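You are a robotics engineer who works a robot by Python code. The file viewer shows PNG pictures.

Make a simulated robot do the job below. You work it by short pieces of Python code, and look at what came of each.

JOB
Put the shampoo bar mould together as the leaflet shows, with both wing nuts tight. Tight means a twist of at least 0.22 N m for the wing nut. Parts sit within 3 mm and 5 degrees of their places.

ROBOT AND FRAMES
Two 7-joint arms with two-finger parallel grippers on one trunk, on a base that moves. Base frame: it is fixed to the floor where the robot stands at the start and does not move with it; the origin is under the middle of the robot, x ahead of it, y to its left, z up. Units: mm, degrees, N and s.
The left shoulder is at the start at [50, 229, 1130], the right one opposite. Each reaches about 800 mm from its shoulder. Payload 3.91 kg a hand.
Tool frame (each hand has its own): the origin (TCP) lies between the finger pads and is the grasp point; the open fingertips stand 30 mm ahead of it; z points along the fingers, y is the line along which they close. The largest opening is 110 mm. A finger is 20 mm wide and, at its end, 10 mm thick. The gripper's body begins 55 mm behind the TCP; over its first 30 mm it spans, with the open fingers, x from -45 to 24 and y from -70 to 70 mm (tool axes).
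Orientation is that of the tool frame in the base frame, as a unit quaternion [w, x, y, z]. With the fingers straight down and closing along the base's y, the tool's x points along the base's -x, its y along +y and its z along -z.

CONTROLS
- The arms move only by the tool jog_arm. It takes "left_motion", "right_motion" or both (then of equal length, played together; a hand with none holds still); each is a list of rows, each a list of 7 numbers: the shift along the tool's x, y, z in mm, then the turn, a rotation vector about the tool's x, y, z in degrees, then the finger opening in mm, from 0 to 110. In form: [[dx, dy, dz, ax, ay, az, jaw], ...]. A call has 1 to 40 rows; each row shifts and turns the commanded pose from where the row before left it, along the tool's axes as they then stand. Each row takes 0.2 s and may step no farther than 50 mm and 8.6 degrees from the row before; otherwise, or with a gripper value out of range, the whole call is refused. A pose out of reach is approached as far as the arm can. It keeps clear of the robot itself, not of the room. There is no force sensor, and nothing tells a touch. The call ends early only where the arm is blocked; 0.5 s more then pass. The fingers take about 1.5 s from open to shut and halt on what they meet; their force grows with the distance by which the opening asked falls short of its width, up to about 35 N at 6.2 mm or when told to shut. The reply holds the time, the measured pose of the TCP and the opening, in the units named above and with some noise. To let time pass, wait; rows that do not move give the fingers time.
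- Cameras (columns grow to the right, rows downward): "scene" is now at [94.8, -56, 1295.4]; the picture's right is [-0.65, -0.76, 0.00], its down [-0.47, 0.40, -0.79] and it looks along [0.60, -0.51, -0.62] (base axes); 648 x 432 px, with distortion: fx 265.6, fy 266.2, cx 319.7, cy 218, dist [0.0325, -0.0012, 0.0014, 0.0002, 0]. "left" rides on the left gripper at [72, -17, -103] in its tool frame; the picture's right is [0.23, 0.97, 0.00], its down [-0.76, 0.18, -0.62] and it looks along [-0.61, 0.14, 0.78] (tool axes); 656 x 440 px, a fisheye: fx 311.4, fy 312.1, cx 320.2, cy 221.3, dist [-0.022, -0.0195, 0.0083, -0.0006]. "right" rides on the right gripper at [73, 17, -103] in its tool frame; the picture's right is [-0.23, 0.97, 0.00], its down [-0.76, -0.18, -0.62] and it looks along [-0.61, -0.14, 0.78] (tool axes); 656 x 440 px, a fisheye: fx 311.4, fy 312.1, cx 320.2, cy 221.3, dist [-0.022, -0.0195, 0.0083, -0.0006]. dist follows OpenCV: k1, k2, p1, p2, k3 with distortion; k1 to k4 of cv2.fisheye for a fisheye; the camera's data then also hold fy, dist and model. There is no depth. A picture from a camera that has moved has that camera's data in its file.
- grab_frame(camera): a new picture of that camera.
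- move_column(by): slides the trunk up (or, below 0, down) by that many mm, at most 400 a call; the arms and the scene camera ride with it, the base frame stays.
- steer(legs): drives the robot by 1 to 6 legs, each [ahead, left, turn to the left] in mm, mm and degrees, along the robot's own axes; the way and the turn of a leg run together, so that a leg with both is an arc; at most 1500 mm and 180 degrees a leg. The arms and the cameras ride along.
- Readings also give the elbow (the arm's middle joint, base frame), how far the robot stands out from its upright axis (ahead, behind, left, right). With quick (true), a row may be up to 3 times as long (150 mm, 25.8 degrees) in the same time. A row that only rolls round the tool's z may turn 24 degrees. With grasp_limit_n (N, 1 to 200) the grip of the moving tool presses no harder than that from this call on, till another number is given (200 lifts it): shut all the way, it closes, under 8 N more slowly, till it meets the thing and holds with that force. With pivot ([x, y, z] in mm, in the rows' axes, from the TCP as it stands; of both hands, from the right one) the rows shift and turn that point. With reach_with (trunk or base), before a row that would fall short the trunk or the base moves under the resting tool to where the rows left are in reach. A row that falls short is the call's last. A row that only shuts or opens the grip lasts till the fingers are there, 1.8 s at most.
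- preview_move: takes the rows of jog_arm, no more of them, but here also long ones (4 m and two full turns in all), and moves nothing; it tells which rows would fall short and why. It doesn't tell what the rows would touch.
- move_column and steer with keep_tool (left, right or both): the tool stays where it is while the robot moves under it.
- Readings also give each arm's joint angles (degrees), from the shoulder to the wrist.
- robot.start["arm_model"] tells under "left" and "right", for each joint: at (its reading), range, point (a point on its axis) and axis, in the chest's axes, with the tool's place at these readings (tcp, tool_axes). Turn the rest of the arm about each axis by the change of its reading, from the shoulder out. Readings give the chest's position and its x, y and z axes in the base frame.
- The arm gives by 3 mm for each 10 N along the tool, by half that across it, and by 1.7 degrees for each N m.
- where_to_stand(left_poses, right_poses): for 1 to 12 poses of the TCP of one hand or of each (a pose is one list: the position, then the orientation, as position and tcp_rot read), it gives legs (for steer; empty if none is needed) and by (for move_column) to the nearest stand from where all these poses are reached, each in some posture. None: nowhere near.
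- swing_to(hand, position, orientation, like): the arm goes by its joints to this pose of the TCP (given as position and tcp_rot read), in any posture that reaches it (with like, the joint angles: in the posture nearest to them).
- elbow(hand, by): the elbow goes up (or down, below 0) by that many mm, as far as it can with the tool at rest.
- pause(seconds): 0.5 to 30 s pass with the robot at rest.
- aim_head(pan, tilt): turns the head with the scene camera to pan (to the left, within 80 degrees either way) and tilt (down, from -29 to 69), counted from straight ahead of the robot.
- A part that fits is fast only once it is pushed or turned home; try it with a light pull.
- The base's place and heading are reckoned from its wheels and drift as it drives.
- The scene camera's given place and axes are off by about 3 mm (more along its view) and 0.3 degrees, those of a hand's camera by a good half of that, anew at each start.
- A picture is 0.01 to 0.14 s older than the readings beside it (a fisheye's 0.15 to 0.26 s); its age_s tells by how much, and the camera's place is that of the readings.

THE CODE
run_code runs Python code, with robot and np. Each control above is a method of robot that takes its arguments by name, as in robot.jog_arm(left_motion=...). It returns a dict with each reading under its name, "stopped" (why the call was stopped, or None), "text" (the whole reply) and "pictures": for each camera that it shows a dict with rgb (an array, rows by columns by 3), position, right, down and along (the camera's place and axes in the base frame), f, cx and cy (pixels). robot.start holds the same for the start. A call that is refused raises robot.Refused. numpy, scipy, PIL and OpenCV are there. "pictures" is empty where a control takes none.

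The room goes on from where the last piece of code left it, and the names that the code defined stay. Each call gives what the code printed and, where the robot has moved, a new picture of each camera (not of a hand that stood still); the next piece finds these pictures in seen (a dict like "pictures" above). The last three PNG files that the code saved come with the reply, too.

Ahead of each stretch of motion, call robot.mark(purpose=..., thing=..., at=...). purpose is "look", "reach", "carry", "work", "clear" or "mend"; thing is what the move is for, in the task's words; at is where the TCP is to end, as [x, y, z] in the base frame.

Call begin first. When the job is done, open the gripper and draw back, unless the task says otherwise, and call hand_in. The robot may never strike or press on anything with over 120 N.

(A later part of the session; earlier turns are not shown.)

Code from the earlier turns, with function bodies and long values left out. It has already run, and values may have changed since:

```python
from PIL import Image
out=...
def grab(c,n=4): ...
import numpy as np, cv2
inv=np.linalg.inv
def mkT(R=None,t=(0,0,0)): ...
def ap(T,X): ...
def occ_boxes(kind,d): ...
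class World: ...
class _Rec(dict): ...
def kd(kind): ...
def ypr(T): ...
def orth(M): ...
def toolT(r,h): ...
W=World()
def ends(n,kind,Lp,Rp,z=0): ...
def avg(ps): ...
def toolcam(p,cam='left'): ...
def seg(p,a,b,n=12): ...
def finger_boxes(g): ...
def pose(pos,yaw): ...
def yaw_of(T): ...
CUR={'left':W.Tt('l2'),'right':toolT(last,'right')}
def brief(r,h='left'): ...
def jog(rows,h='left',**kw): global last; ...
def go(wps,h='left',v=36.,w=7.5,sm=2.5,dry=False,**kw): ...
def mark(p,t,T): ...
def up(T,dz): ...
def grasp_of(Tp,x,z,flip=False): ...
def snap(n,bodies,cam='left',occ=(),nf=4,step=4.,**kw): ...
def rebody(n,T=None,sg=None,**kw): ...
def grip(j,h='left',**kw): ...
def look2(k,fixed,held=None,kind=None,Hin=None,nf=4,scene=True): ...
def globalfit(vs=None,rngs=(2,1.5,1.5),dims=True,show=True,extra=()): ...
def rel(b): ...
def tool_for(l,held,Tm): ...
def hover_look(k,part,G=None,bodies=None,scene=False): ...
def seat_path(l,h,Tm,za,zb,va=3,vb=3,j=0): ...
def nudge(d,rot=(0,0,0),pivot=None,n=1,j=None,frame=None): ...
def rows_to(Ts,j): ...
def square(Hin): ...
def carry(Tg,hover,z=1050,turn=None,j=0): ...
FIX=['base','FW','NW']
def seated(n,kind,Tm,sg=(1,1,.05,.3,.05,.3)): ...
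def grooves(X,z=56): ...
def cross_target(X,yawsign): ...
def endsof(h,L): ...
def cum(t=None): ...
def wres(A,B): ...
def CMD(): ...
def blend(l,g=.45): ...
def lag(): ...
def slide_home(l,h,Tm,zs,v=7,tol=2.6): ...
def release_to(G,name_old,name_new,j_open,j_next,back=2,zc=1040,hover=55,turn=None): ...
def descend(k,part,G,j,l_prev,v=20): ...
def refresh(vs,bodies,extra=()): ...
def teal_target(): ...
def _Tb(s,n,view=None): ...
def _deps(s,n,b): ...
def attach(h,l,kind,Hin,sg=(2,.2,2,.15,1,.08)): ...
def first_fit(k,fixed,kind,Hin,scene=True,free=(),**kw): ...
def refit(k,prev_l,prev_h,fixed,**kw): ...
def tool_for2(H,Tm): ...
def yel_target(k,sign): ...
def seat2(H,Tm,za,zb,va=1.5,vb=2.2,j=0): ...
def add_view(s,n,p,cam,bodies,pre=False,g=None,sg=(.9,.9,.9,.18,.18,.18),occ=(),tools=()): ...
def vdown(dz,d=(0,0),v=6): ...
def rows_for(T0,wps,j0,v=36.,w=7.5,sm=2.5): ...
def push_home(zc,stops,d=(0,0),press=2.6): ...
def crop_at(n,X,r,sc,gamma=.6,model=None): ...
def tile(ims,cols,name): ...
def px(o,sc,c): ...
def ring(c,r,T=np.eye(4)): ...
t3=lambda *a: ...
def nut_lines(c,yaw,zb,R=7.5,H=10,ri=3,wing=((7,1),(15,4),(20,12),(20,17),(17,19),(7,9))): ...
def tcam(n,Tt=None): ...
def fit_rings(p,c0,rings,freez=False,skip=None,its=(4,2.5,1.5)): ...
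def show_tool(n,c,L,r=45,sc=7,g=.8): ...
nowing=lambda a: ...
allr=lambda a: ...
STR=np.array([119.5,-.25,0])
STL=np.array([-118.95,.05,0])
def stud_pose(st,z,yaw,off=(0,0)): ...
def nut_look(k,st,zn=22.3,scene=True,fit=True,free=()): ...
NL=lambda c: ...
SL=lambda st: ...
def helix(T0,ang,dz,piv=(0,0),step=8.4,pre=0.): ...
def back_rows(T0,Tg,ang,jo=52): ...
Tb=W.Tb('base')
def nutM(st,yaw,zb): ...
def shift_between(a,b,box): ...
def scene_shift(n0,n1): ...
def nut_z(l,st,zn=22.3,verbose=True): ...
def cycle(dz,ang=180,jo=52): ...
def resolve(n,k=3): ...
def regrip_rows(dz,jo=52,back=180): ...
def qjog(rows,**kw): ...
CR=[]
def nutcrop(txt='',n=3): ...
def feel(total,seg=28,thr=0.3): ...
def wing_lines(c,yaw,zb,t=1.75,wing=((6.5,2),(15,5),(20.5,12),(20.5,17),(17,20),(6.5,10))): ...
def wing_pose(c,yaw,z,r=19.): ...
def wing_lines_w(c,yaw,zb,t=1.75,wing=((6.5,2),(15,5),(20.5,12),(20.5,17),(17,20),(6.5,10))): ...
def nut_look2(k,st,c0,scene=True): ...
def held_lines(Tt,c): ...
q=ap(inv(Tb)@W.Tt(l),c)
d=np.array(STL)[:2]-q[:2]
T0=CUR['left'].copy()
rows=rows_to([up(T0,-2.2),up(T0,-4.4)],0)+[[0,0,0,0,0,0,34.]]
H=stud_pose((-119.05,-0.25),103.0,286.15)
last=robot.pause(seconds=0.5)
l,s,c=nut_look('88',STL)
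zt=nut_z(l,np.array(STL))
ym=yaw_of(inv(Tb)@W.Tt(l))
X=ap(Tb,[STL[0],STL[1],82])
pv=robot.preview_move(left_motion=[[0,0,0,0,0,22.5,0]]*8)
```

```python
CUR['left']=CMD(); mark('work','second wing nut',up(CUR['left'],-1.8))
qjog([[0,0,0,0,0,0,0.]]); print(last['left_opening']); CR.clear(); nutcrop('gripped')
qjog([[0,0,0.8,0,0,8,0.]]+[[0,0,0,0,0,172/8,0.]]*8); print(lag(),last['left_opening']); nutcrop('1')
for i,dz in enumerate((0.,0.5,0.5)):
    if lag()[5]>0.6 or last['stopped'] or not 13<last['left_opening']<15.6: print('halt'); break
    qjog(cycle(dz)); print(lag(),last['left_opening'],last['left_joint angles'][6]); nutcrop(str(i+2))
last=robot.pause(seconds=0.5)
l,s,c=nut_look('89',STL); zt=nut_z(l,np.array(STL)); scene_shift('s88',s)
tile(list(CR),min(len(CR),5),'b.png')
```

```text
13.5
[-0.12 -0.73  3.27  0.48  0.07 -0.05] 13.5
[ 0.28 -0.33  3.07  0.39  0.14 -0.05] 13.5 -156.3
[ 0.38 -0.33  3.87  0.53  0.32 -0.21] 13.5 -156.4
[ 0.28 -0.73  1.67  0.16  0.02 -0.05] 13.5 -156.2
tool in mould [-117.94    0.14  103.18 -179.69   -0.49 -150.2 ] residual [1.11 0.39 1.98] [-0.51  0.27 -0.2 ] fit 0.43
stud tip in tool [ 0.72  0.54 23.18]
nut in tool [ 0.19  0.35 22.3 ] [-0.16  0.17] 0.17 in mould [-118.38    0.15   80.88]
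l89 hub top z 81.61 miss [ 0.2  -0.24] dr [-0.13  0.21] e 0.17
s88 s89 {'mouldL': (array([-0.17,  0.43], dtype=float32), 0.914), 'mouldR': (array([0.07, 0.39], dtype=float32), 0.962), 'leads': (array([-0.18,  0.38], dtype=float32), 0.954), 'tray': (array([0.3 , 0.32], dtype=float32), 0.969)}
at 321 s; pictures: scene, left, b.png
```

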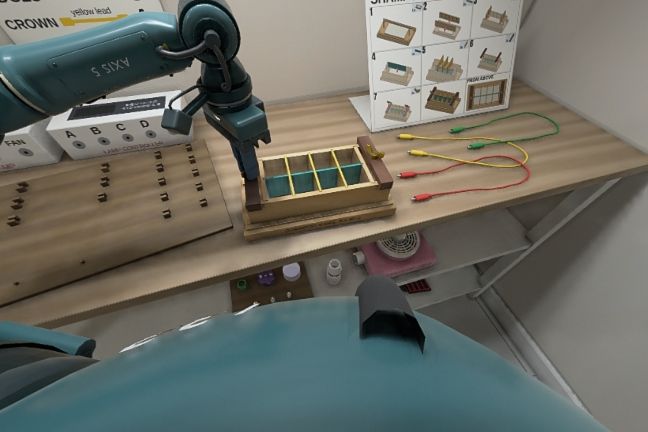

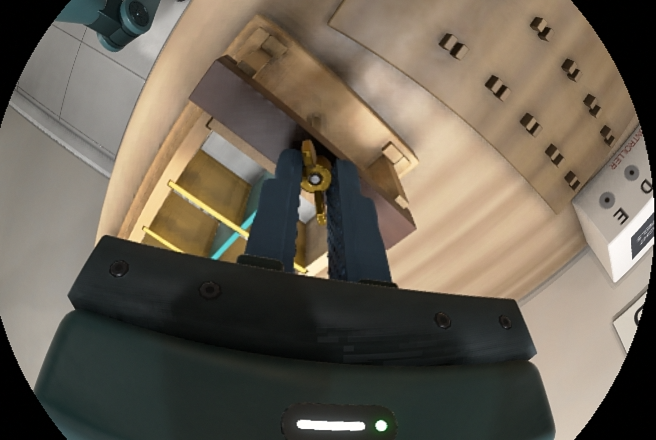

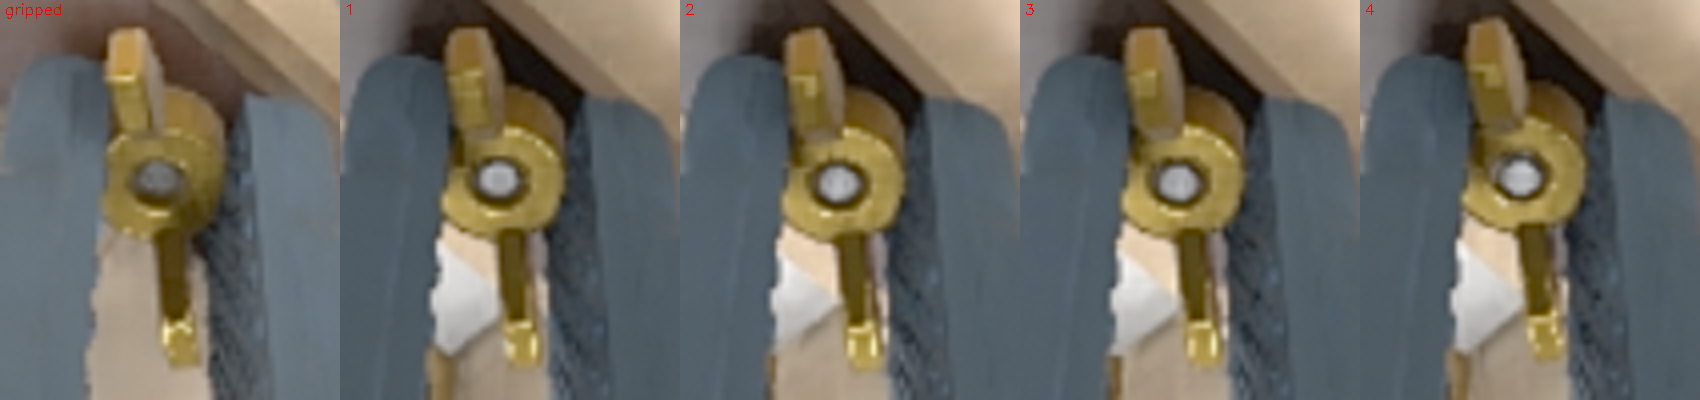

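```python
resolve('l89',4); zt=nut_z('l89',np.array(STL)); print(wres(CMD(),W.Tt('l89')))
out=W.draw('l89') if True else None
print(type(out))
def hole(n,r=14,sc=16):
    p=tcam(n); c,_,_=fit_rings(p,[0,0.3,22.3],[(7.58,0,nowing),(3.4,0,allr)]); return show_tool(n,c,[ring(c,3.4,np.eye(4)),ring(c,.1,np.eye(4))],r=r,sc=sc,g=.7)
tile([hole(n) for n in ['l88','l89','l68','l72','l76','l79']],3,'b.png')
```

```text
l89 [-119.24    0.18  102.48 -179.73   -0.55 -150.25] 0.25
l89 hub top z 79.42 miss [-0.4   0.46] dr [-0.17  0.14] e 0.19
[ 0.46  0.08  1.28  0.45  0.41 -0.25]
Traceback (most recent call last):
  File "code128", line 2, in <module>
    out=W.draw('l89') if True else None
        ~~~~~~^^^^^^^
TypeError: World.draw() missing 1 required positional argument: 'name'
at 321 s; pictures: none, as the robot has not moved
```

```python
def hole(n,r=14,sc=16,z=22.3):
    p=tcam(n); c,_,_=fit_rings(p,[0,0.3,z],[(7.58,0,nowing),(3.4,0,allr)]); return show_tool(n,c,[ring(c,3.4,np.eye(4)),ring(c,.1,np.eye(4))],r=r,sc=sc,g=.7)
tile([hole('l88'),hole('l89'),hole('l68',z=25),hole('l72'),hole('l76'),hole('l79')],3,'b.png')
```

```text
at 321 s; pictures: b.png
```

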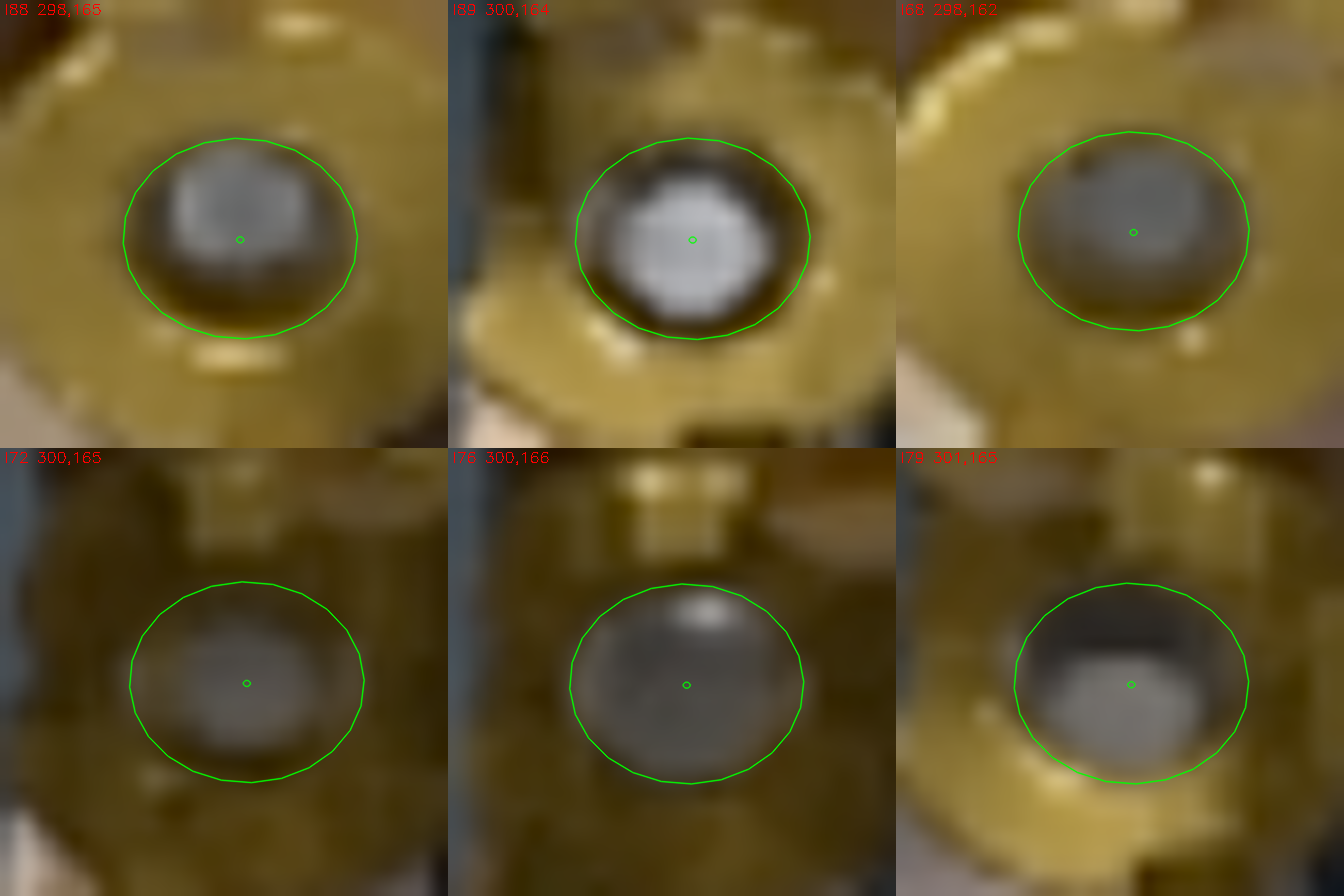

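```python
CUR['left']=CMD(); mark('work','second wing nut',up(CUR['left'],-1.6)); CR.clear(); ok=True
for i,dz in enumerate((0.6,0.5)):
    qjog(cycle(dz)); print(lag(),last['left_opening'],last['left_joint angles'][6]); nutcrop(str(i+5))
    if lag()[5]>0.55 or last['stopped'] or not 13<last['left_opening']<13.9: print('halt'); ok=False; break
if ok:
    qjog(regrip_rows(0.5)); print(lag(),last['left_opening']); print(feel(180,60,thr=0.5))
last=robot.pause(seconds=0.5)
l,s,c=nut_look('90',STL); resolve(l); zt=nut_z(l,np.array(STL)); scene_shift('s89',s)
tile(list(CR),min(len(CR),5),'b.png'); tile([hole('l89'),hole(l),hole('l79')],3,'a.png')
```

```text
[ 0.58 -1.03  2.07  0.37  0.3  -0.3 ] 13.5 -156.5
[ 0.58 -0.93  2.07  0.41 -0.02 -0.3 ] 13.5 -156.4
[-1.62 -2.23  2.17  0.25 -0.05 -0.05] 13.5
turned 60 yaw 226.2 t 337.6 lag [-0.52 -0.83  2.17  0.17  0.2  -0.35] open 13.5 j7 -36.5
turned 120 yaw 166.2 t 338.7 lag [-0.12 -1.93  2.27  0.36  0.07 -0.51] open 13.5 j7 -96.3
turned 180 yaw 106.2 t 339.9 lag [ 0.58 -1.03  0.57  0.55  0.16 -0.62] open 13.5 j7 -156.7
(180, False)
tool in mould [-119.72   -0.27   99.89 -179.74   -0.66 -150.55] residual [-0.67 -0.02  0.29] [-0.55  0.43 -0.55] fit 0.37
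stud tip in tool [-1.05 -0.01 19.88]
nut in tool [-0.6   0.41 22.3 ] [-0.17  0.12] 0.35 in mould [-119.56    0.17   77.58]
l90 [-119.75   -0.28  100.06 -179.76   -0.73 -150.53] 0.31
l90 hub top z 77.61 miss [-0.31  0.36] dr [-0.18  0.31] e 0.28
s89 s90 {'mouldL': (array([0.39, 1.69], dtype=float32), 0.97), 'mouldR': (array([-0.43,  1.68], dtype=float32), 0.962), 'leads': (array([-1.07,  1.52], dtype=float32), 0.974), 'tray': (array([0.89, 1.5 ], dtype=float32), 0.985)}
at 340 s; pictures: scene, b.png, a.png
```

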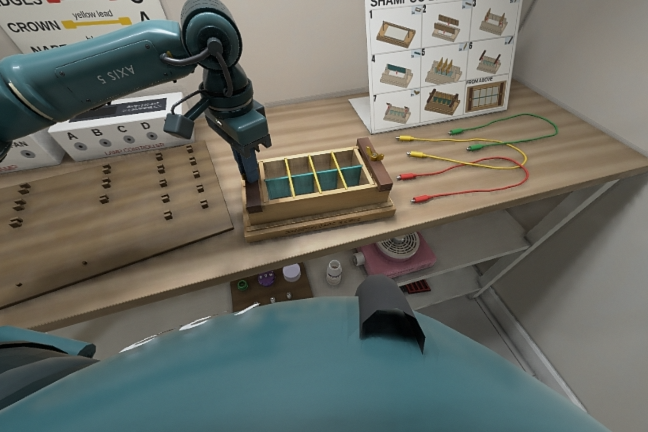

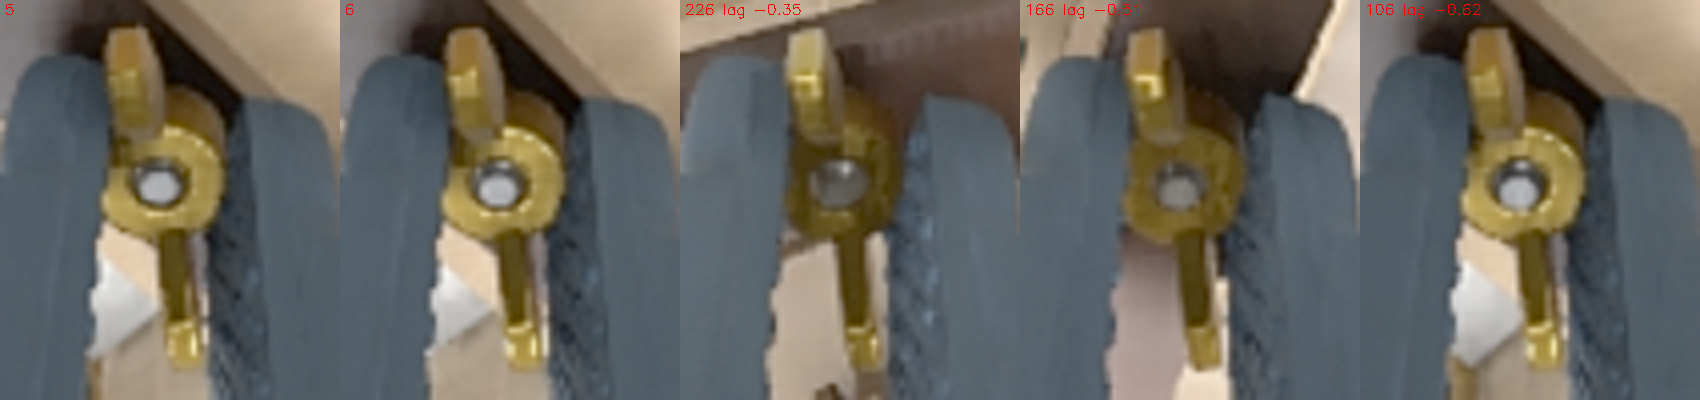

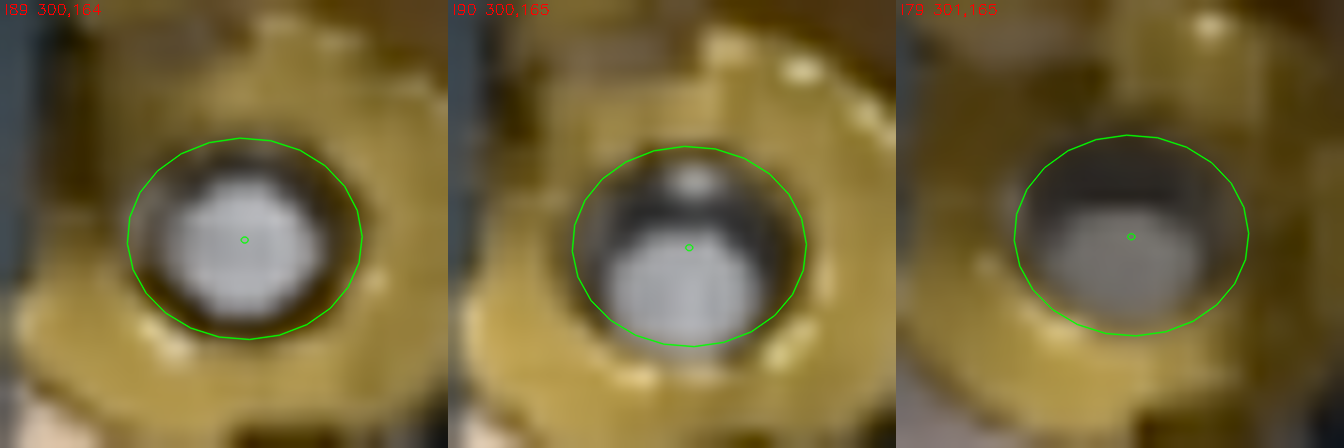

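```python
CUR['left']=CMD(); mark('work','second wing nut',up(CUR['left'],-.3)); CR.clear()
qjog(regrip_rows(0.3)); print(lag(),last['left_opening'],last['left_joint angles'][6]); nutcrop('gripped')
def feel2(total,seg,thr,omax):
    done=0
    while done<total-1e-6:
        a=min(seg,total-done); d,hit=feel(a,a,thr); done+=a
        if hit or last['left_opening']>omax: return done,True
    return done,False
print(feel2(180,30,0.2,13.75))
tile(list(CR),min(len(CR),4),'b.png')
```

```text
[ 0.38 -3.23  1.97  0.28  0.37  0.02] 13.5 23.8
turned 30 yaw 256.2 t 344.9 lag [-0.12 -2.43  1.77  0.41  0.03 -0.05] open 13.5 j7 -6.1
turned 30 yaw 226.2 t 345.6 lag [-0.92 -2.53  2.07 -0.09  0.21 -0.5 ] open 13.5 j7 -36.5
turned 30 yaw 196.2 t 346.6 lag [-1.72 -2.03  1.17  0.18  0.37 -0.52] open 13.5 j7 -66.6
turned 30 yaw 166.2 t 347.4 lag [-0.42 -0.93  2.27  0.27  0.31 -0.51] open 13.5 j7 -96.7
turned 30 yaw 136.2 t 348.1 lag [-0.12 -0.43  2.17  0.64  0.36 -0.31] open 13.5 j7 -126.5
turned 30 yaw 106.2 t 348.8 lag [ 0.38 -0.13  1.97  0.62  0.25  0.02] open 13.5 j7 -156.3
(180, False)
at 349 s; pictures: scene, b.png
```

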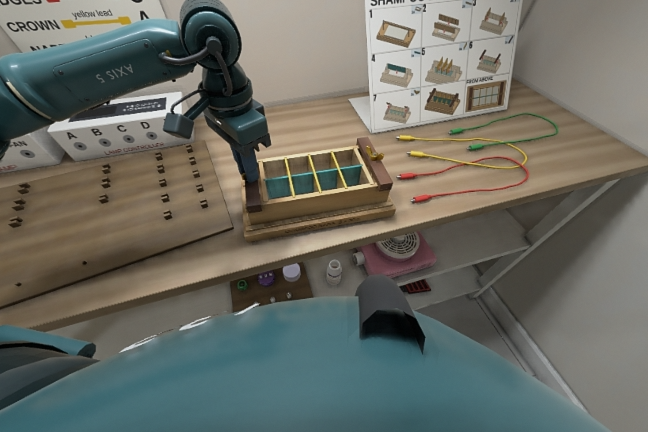

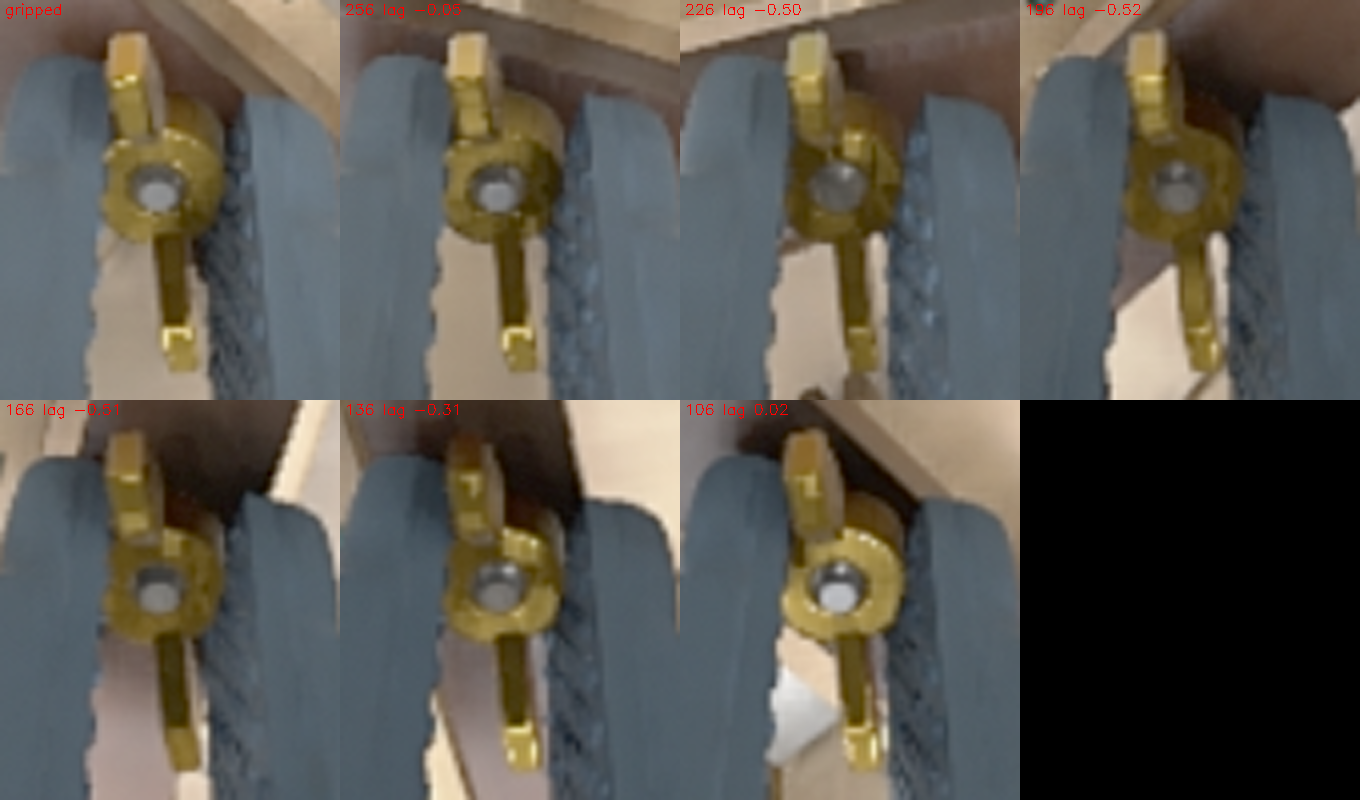

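```python
CUR['left']=CMD(); mark('work','second wing nut',up(CUR['left'],-.2)); CR.clear()
qjog(regrip_rows(0.2)); print(lag(),last['left_opening'],last['left_joint angles'][6]); nutcrop('gripped')
print(feel2(100,20,0.4,13.85))
tile(list(CR),min(len(CR),3),'b.png')
```

```text
[-0.02 -1.43  1.47  0.14  0.18 -0.21] 13.5 23.6
turned 20 yaw 266.2 t 353.6 lag [-0.22 -1.23  1.37  0.32 -0.01  0.29] open 14.1 j7 4.2
(20, True)
at 354 s; pictures: scene, left, b.png
```

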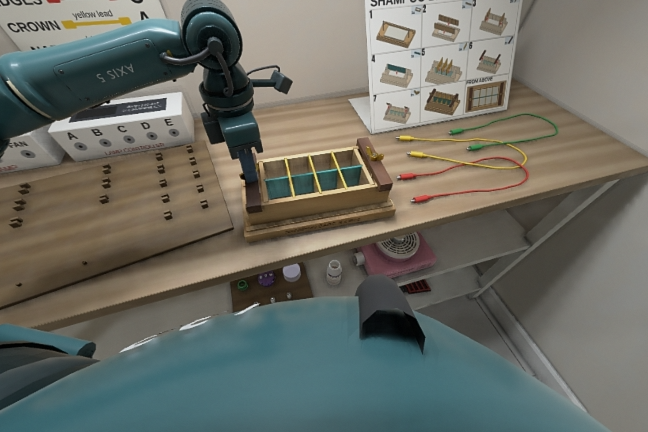

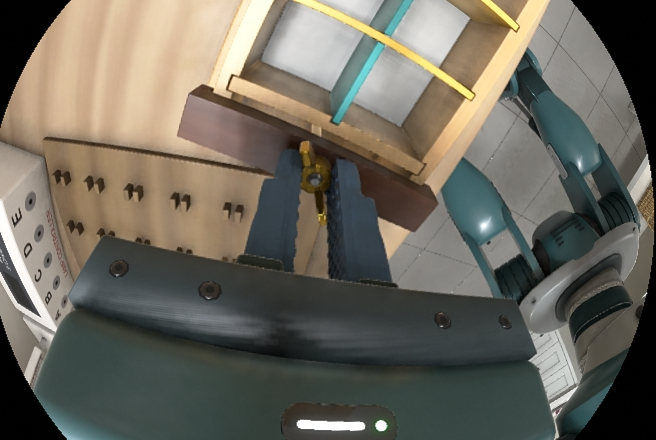

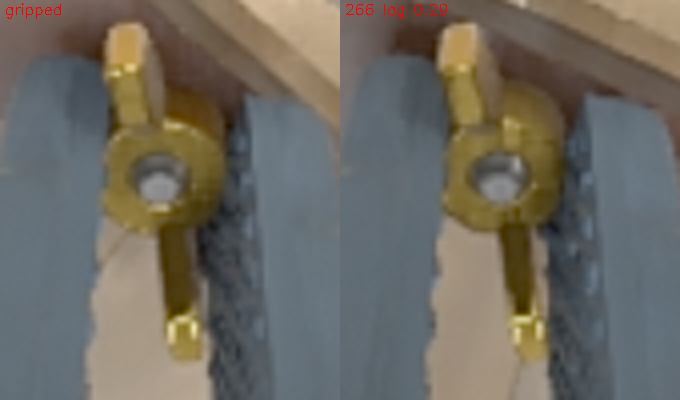

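```python
CR.clear(); nutcrop('before')
print(feel2(45,15,0.6,14.7))
tile(list(CR),min(len(CR),4),'b.png')
```

```text
turned 15 yaw 251.2 t 354.1 lag [-0.32 -1.13  1.37  0.25  0.04  0.78] open 14.3 j7 -10.5
(15, True)
at 354 s; pictures: scene, left, b.png
```

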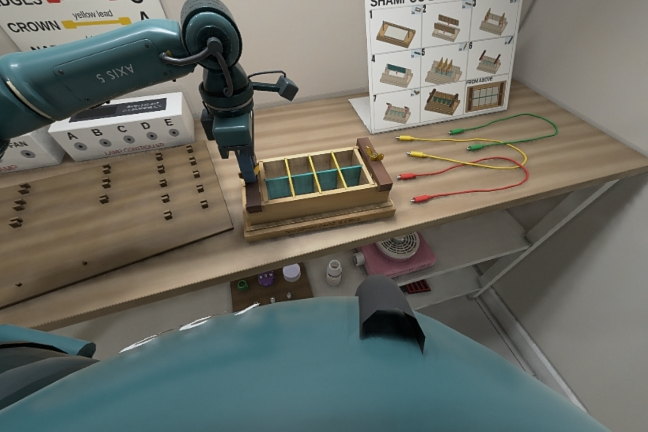

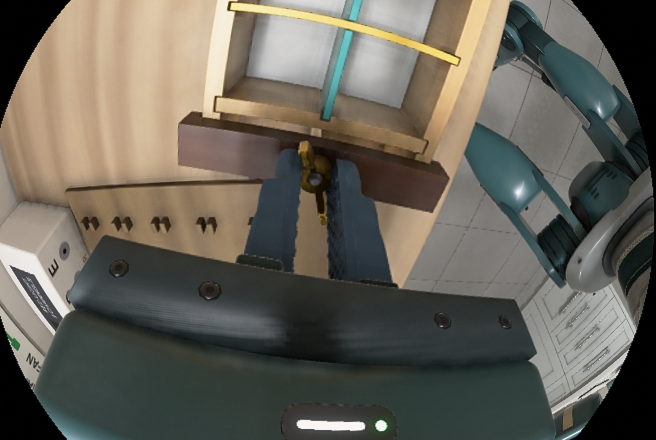

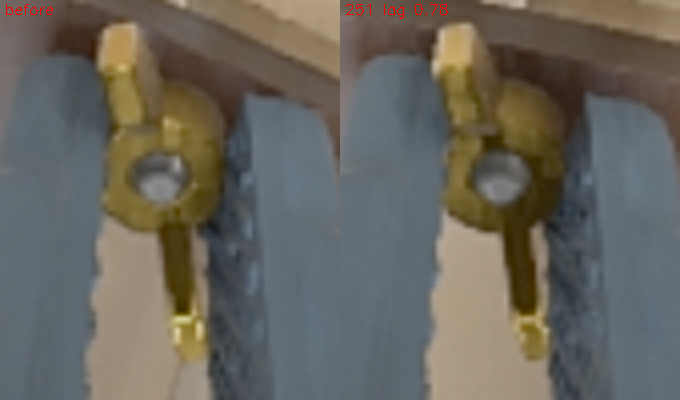

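```python
CR.clear(); nutcrop('before')
print(feel(12,12,thr=0.6))
last=robot.pause(seconds=0.5); print(lag(),last['left_joint angles'][6])
l,s,c=nut_look('91',STL,free=('BL',)); scene_shift('s90',s); print(ypr(rel('BL')))
tile(list(CR),min(len(CR),4),'b.png')
```

```text
turned 12 yaw 239.2 t 354.6 lag [-0.22 -1.03  1.37  0.2   0.11  1.26] open 14.6 j7 -21.9
(12, True)
[-0.22 -1.03  1.37  0.2   0.11  1.11] -22.1
tool in mould [-119.05    0.3   100.36  179.98    0.27  -15.81] residual [0.   0.55 1.26] [0.06 0.26 1.19] fit 0.29
stud tip in tool [ 0.26  0.21 20.36]
nut in tool [-0.1   0.08 22.3 ] [-0.05 -0.  ] 0.36 in mould [-119.26    0.27   78.06]
s90 s91 {'mouldL': (array([-0.37, -0.05], dtype=float32), 0.932), 'mouldR': (array([-0.21, -0.06], dtype=float32), 0.991), 'leads': (array([-0.  , -0.13], dtype=float32), 0.988), 'tray': (array([-0.35,  0.1 ], dtype=float32), 0.894)}
[-119.08    0.28   55.8    -0.     -0.     89.86]
at 355 s; pictures: scene, left, b.png
```

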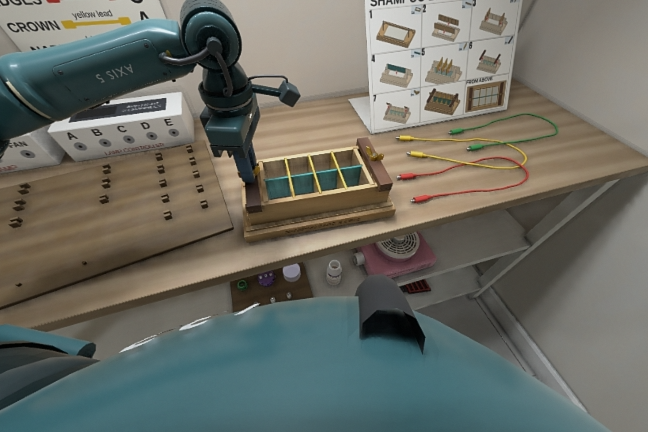

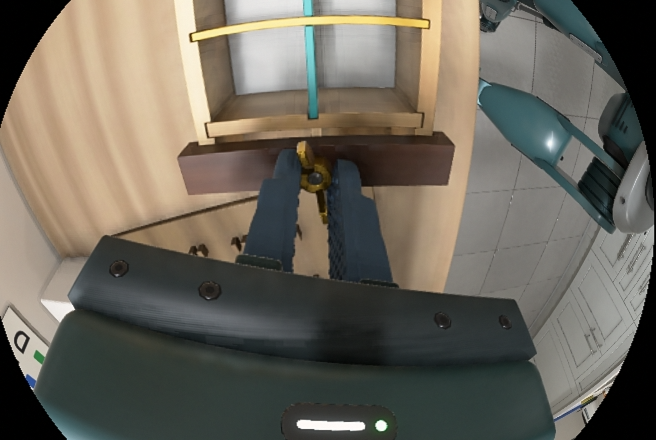

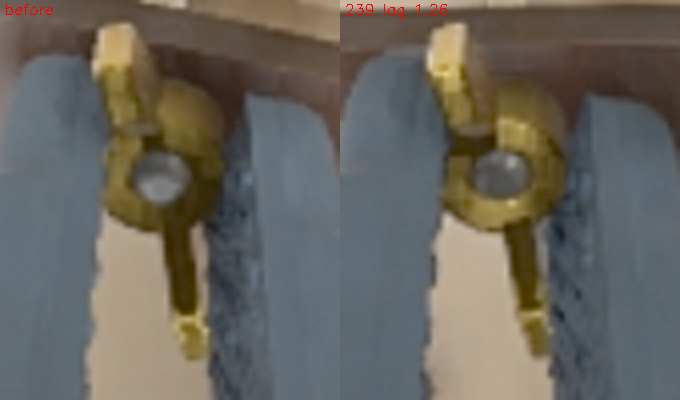

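```python
CUR['left']=CMD(); T0=CUR['left'].copy()
E=mkT(None,Tb[:3,:3]@np.array([-20,-45,150.]))@T0
mark('clear','second wing nut',E)
print('loaded',lag(),last['left_joint angles'][6])
qjog([[0,0,0,0,0,0,30.]]); print('free',lag(),last['left_joint angles'][6],last['left_opening'])
go([(up(T0,40),34,22),(E,90,32)])
last=robot.pause(seconds=1.0)
l,s,_=nut_look('92',STL,fit=False)
parts=[b for b in FIX if b!='base']
W.solve([l,s],['v:'+l,'v:'+s]+['b:'+b for b in parts],rngs=(2,1.5),verbose=False)
for b in parts: print(b,ypr(rel(b)))
print('base',ypr(W.Tb('base')),'scene cam correction',W.par['v:'+s] if isinstance(W.par,dict) and 'v:'+s in W.par else '')
Xc=ap(Tb,[0,0,40])
Image.fromarray(crop_at(s,Xc,100,6,gamma=.8)).save('a.png'); Image.fromarray(crop_at(l,Xc,170,3,gamma=.8)).save('b.png')
```

```text
loaded [-0.22 -1.03  1.37  0.2   0.11  1.11] -22.1
free [ 1.48 -1.63  2.67  0.26  0.01  0.03] -23.1 29.7
t 358.2 stopped None | read [ 394.9  -590.2  1135.9   179.64    0.07 -120.92] open 90.3 q [116.4, 51.3, -86.5, 110.2, -64.9, 106.5, -19.3] chest z 1139.7
   meant [ 392.91 -588.37 1133.02 -180.      0.   -120.85]
tool in mould [-138.75  -43.89  250.89  179.59    0.1   -17.09] residual [0.3  1.36 1.79] [-0.36  0.21 -0.09] fit 0.21
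stud tip in tool [  6.32 -49.04 170.53]
FW [ 0.45 57.32  0.   -0.    0.   -0.07]
NW [  0.08 -56.89   0.     0.    -0.   179.98]
ER [ 99.07  -0.78   0.     0.    -0.   -90.48]
EL [-98.9   -0.05   0.    -0.01   0.    89.77]
TD [ 0.42 -0.24  5.79  0.01  0.   -0.36]
YR [48.86 -0.17  6.    0.    0.   90.05]
YM [ 0.17  0.42  6.    0.01  0.   90.2 ]
YL [-48.43  -0.2    6.     0.01  -0.    90.02]
BR [119.25  -0.19  55.8   -0.     0.    89.78]
BL [-118.88    0.41   55.8    -0.      0.     89.73]
base [ 403.56 -734.23  883.94    0.     -0.   -103.85] scene cam correction 
Traceback (most recent call last):
  File "code135", line 14, in <module>
    Image.fromarray(crop_at(s,Xc,100,6,gamma=.8)).save('a.png'); Image.fromarray(crop_at(l,Xc,170,3,gamma=.8)).save('b.png')
                                                                                 ~~~~~~~^^^^^^^^^^^^^^^^^^^^^
  File "code74", line 5, in crop_at
    im=cv2.resize((np.clip(img/255,0,1)**gamma*255).astype(np.uint8),None,fx=sc,fy=sc,interpolation=cv2.INTER_CUBIC)
cv2.error: OpenCV(4.12.0) /io/opencv/modules/imgproc/src/resize.cpp:4208: error: (-215:Assertion failed) !ssize.empty() in function 'resize'
at 359 s; pictures: scene, left, a.png
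```

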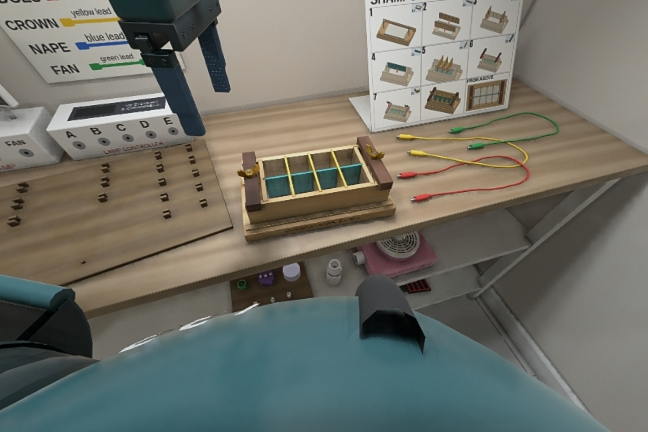

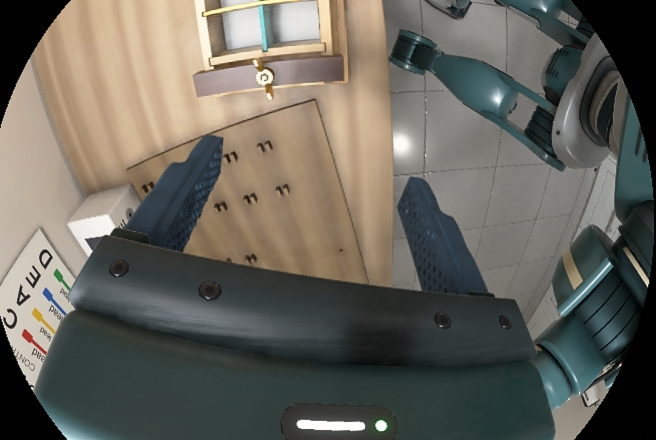

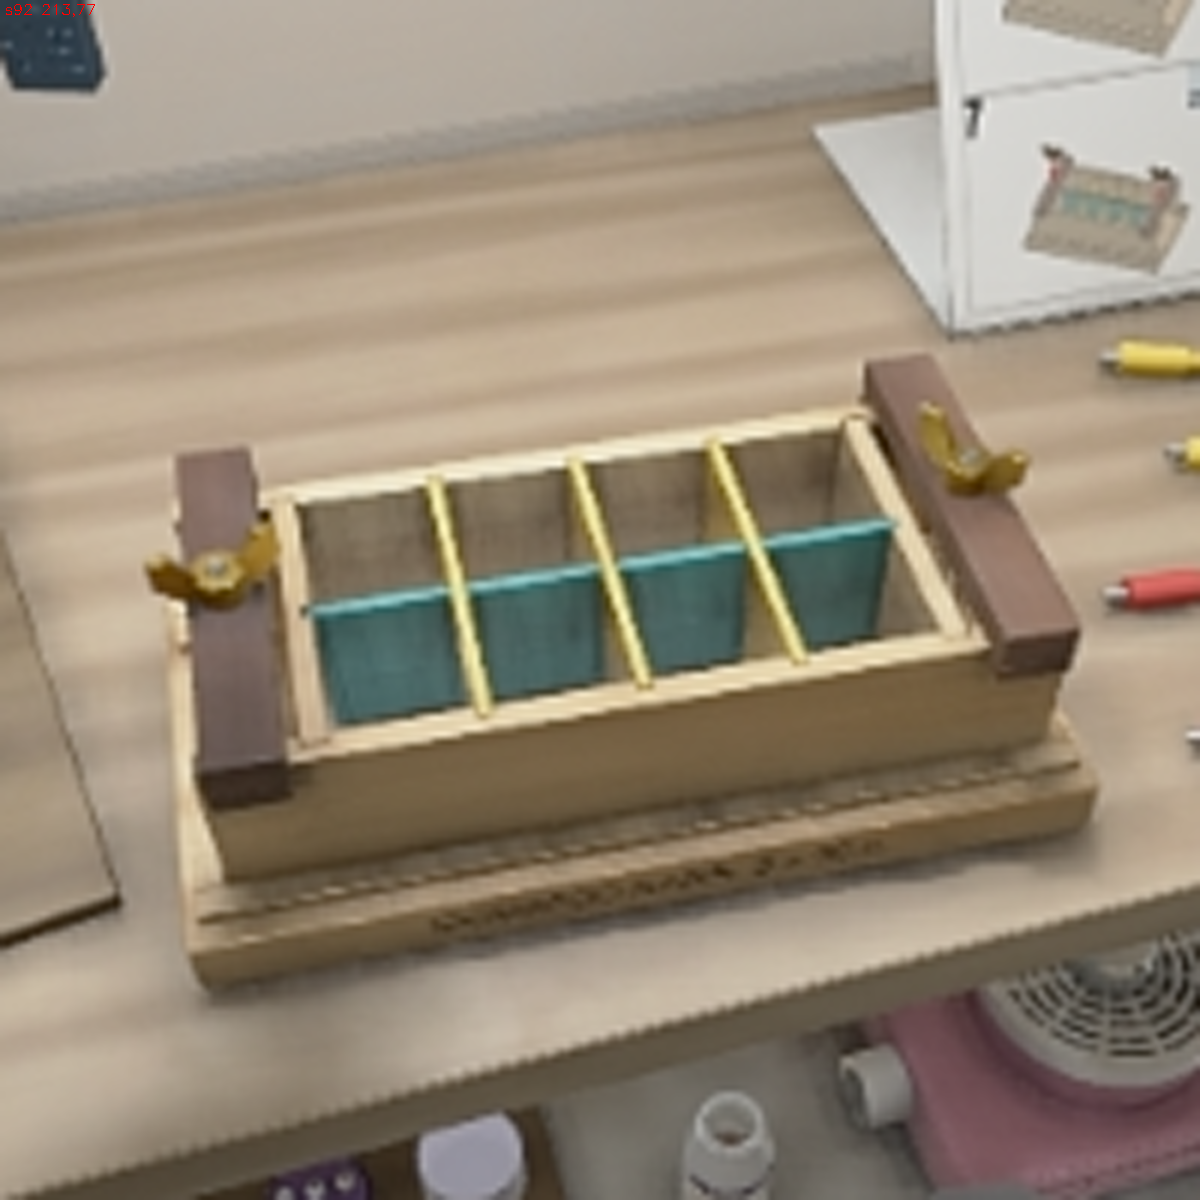

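```python
p=grab('scene',10); W.views['s92']['p']['f32']=p['f32']; W.views['s92']['p']['rgb']=p['rgb']
def nl(st,yaw): return wing_lines(st,yaw,67.4)
ims=[]
for st,yaw in((STL,11),(STR,-60)):
    Xn=ap(Tb,[st[0],st[1],78]); ims+=[crop_at('s92',Xn,22,12),crop_at('s92',Xn,22,12,model=nl(st,yaw))]
tile(ims,2,'b.png')
for b in ['FW','NW','ER','EL','TD','YR','YM','YL','BR','BL']: pass
try:
    W.draw('s92','c.png')
except Exception as e: print(e)
im=cv2.resize(p['rgb'][0:140,355:530],None,fx=6,fy=6,interpolation=cv2.INTER_CUBIC); Image.fromarray(im).save('a.png')
```

```text
c.png s92 origin 230 125 scale 8
at 359 s; pictures: b.png, c.png, a.png
```

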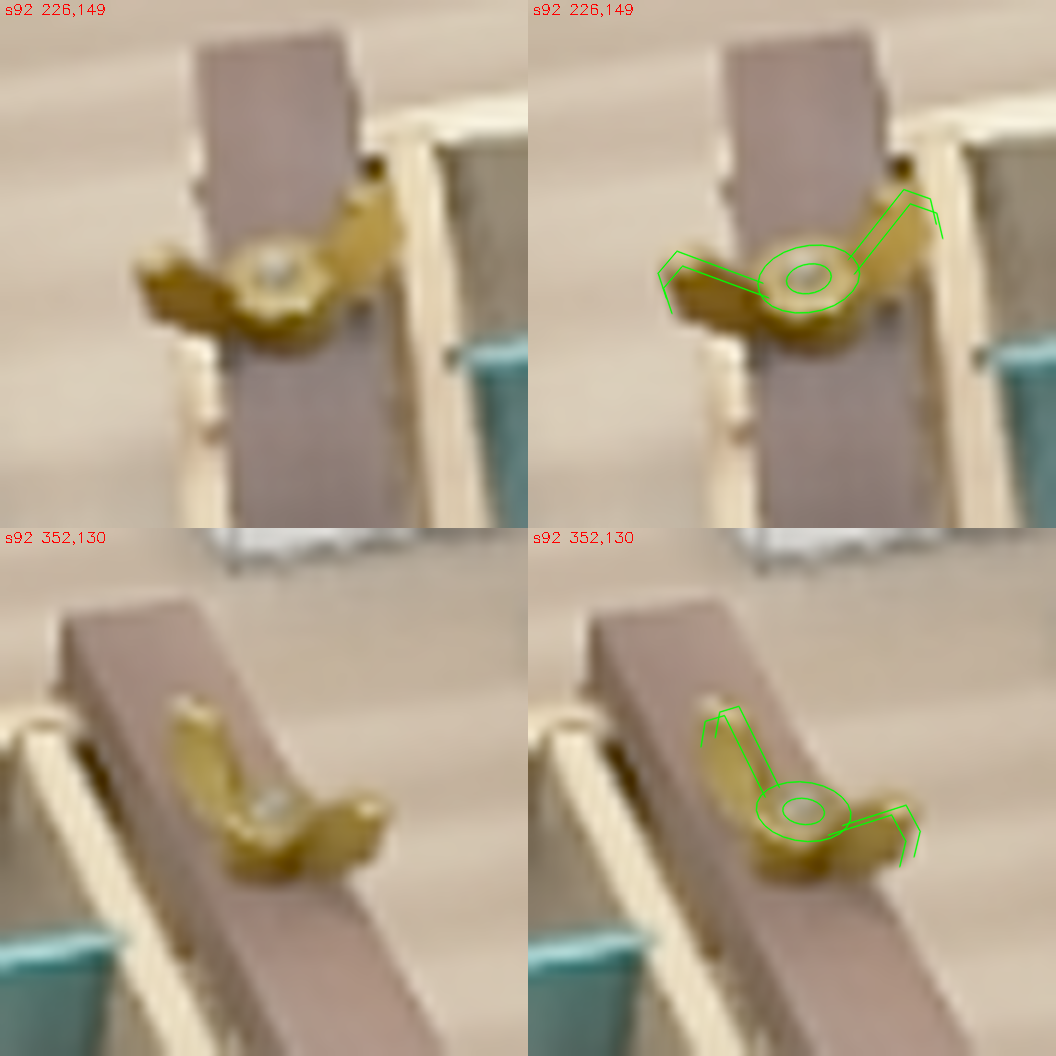

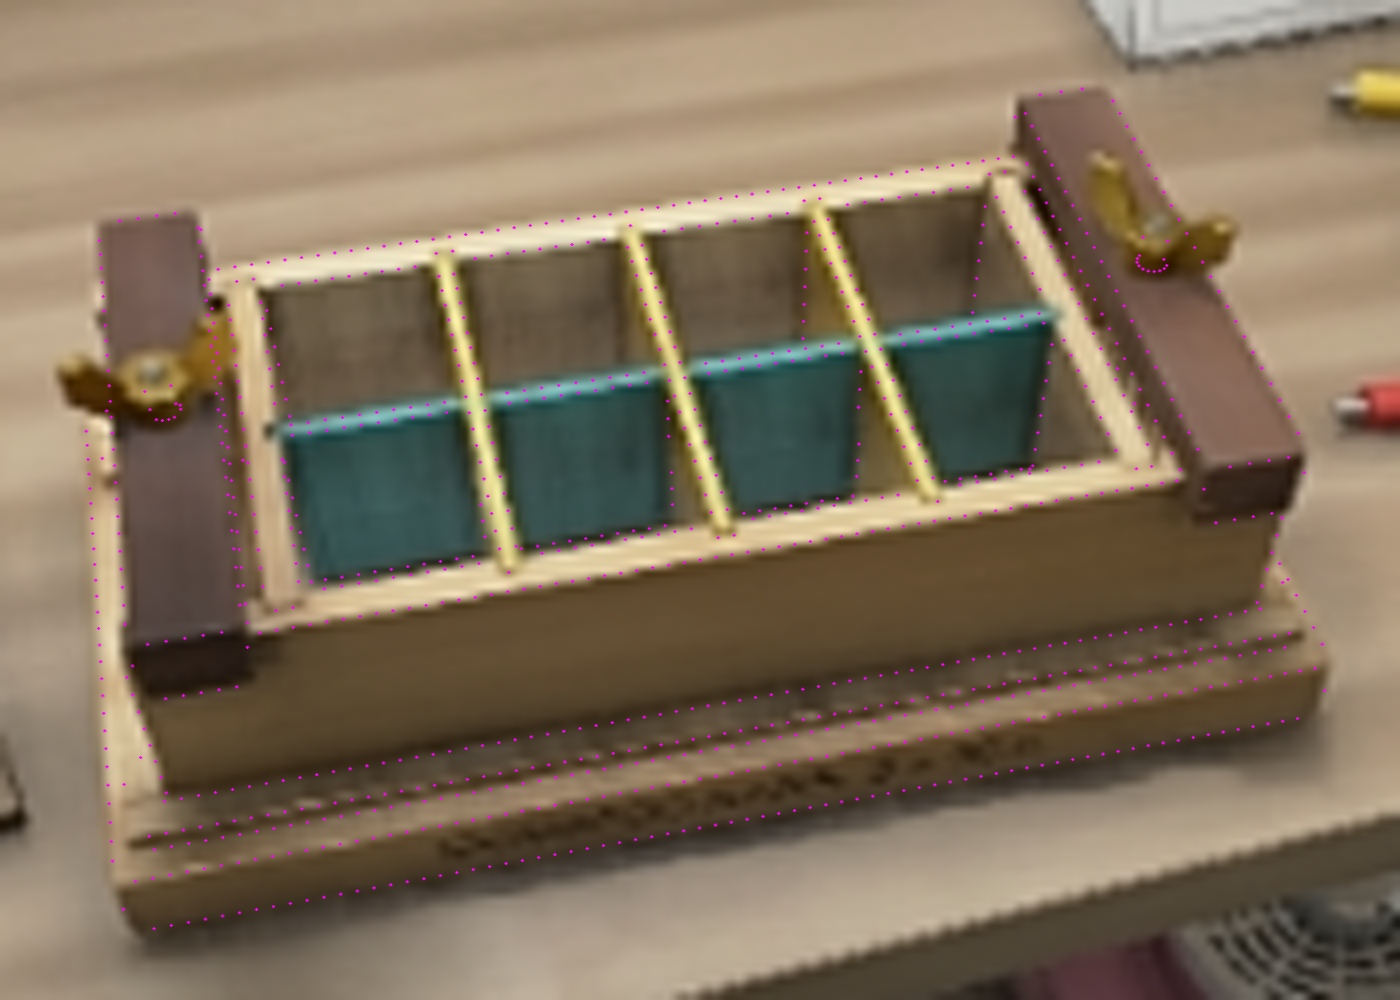

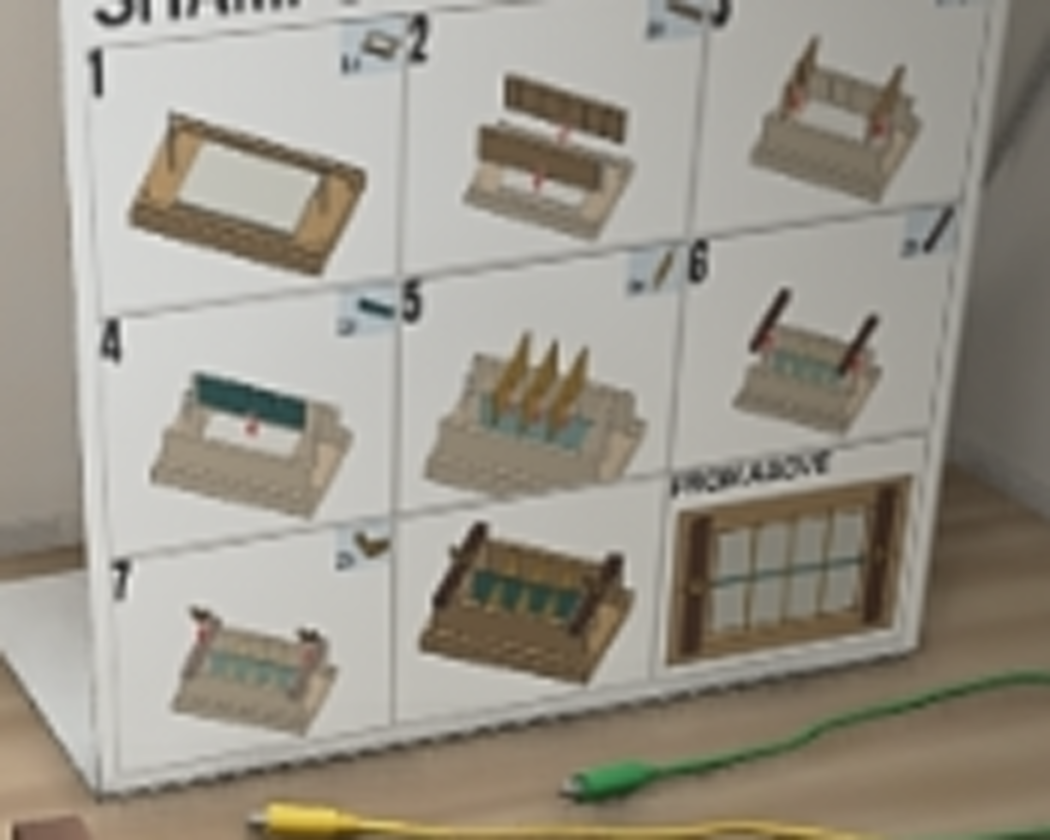

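Request:
hand_in()

```text
Handed in.
```

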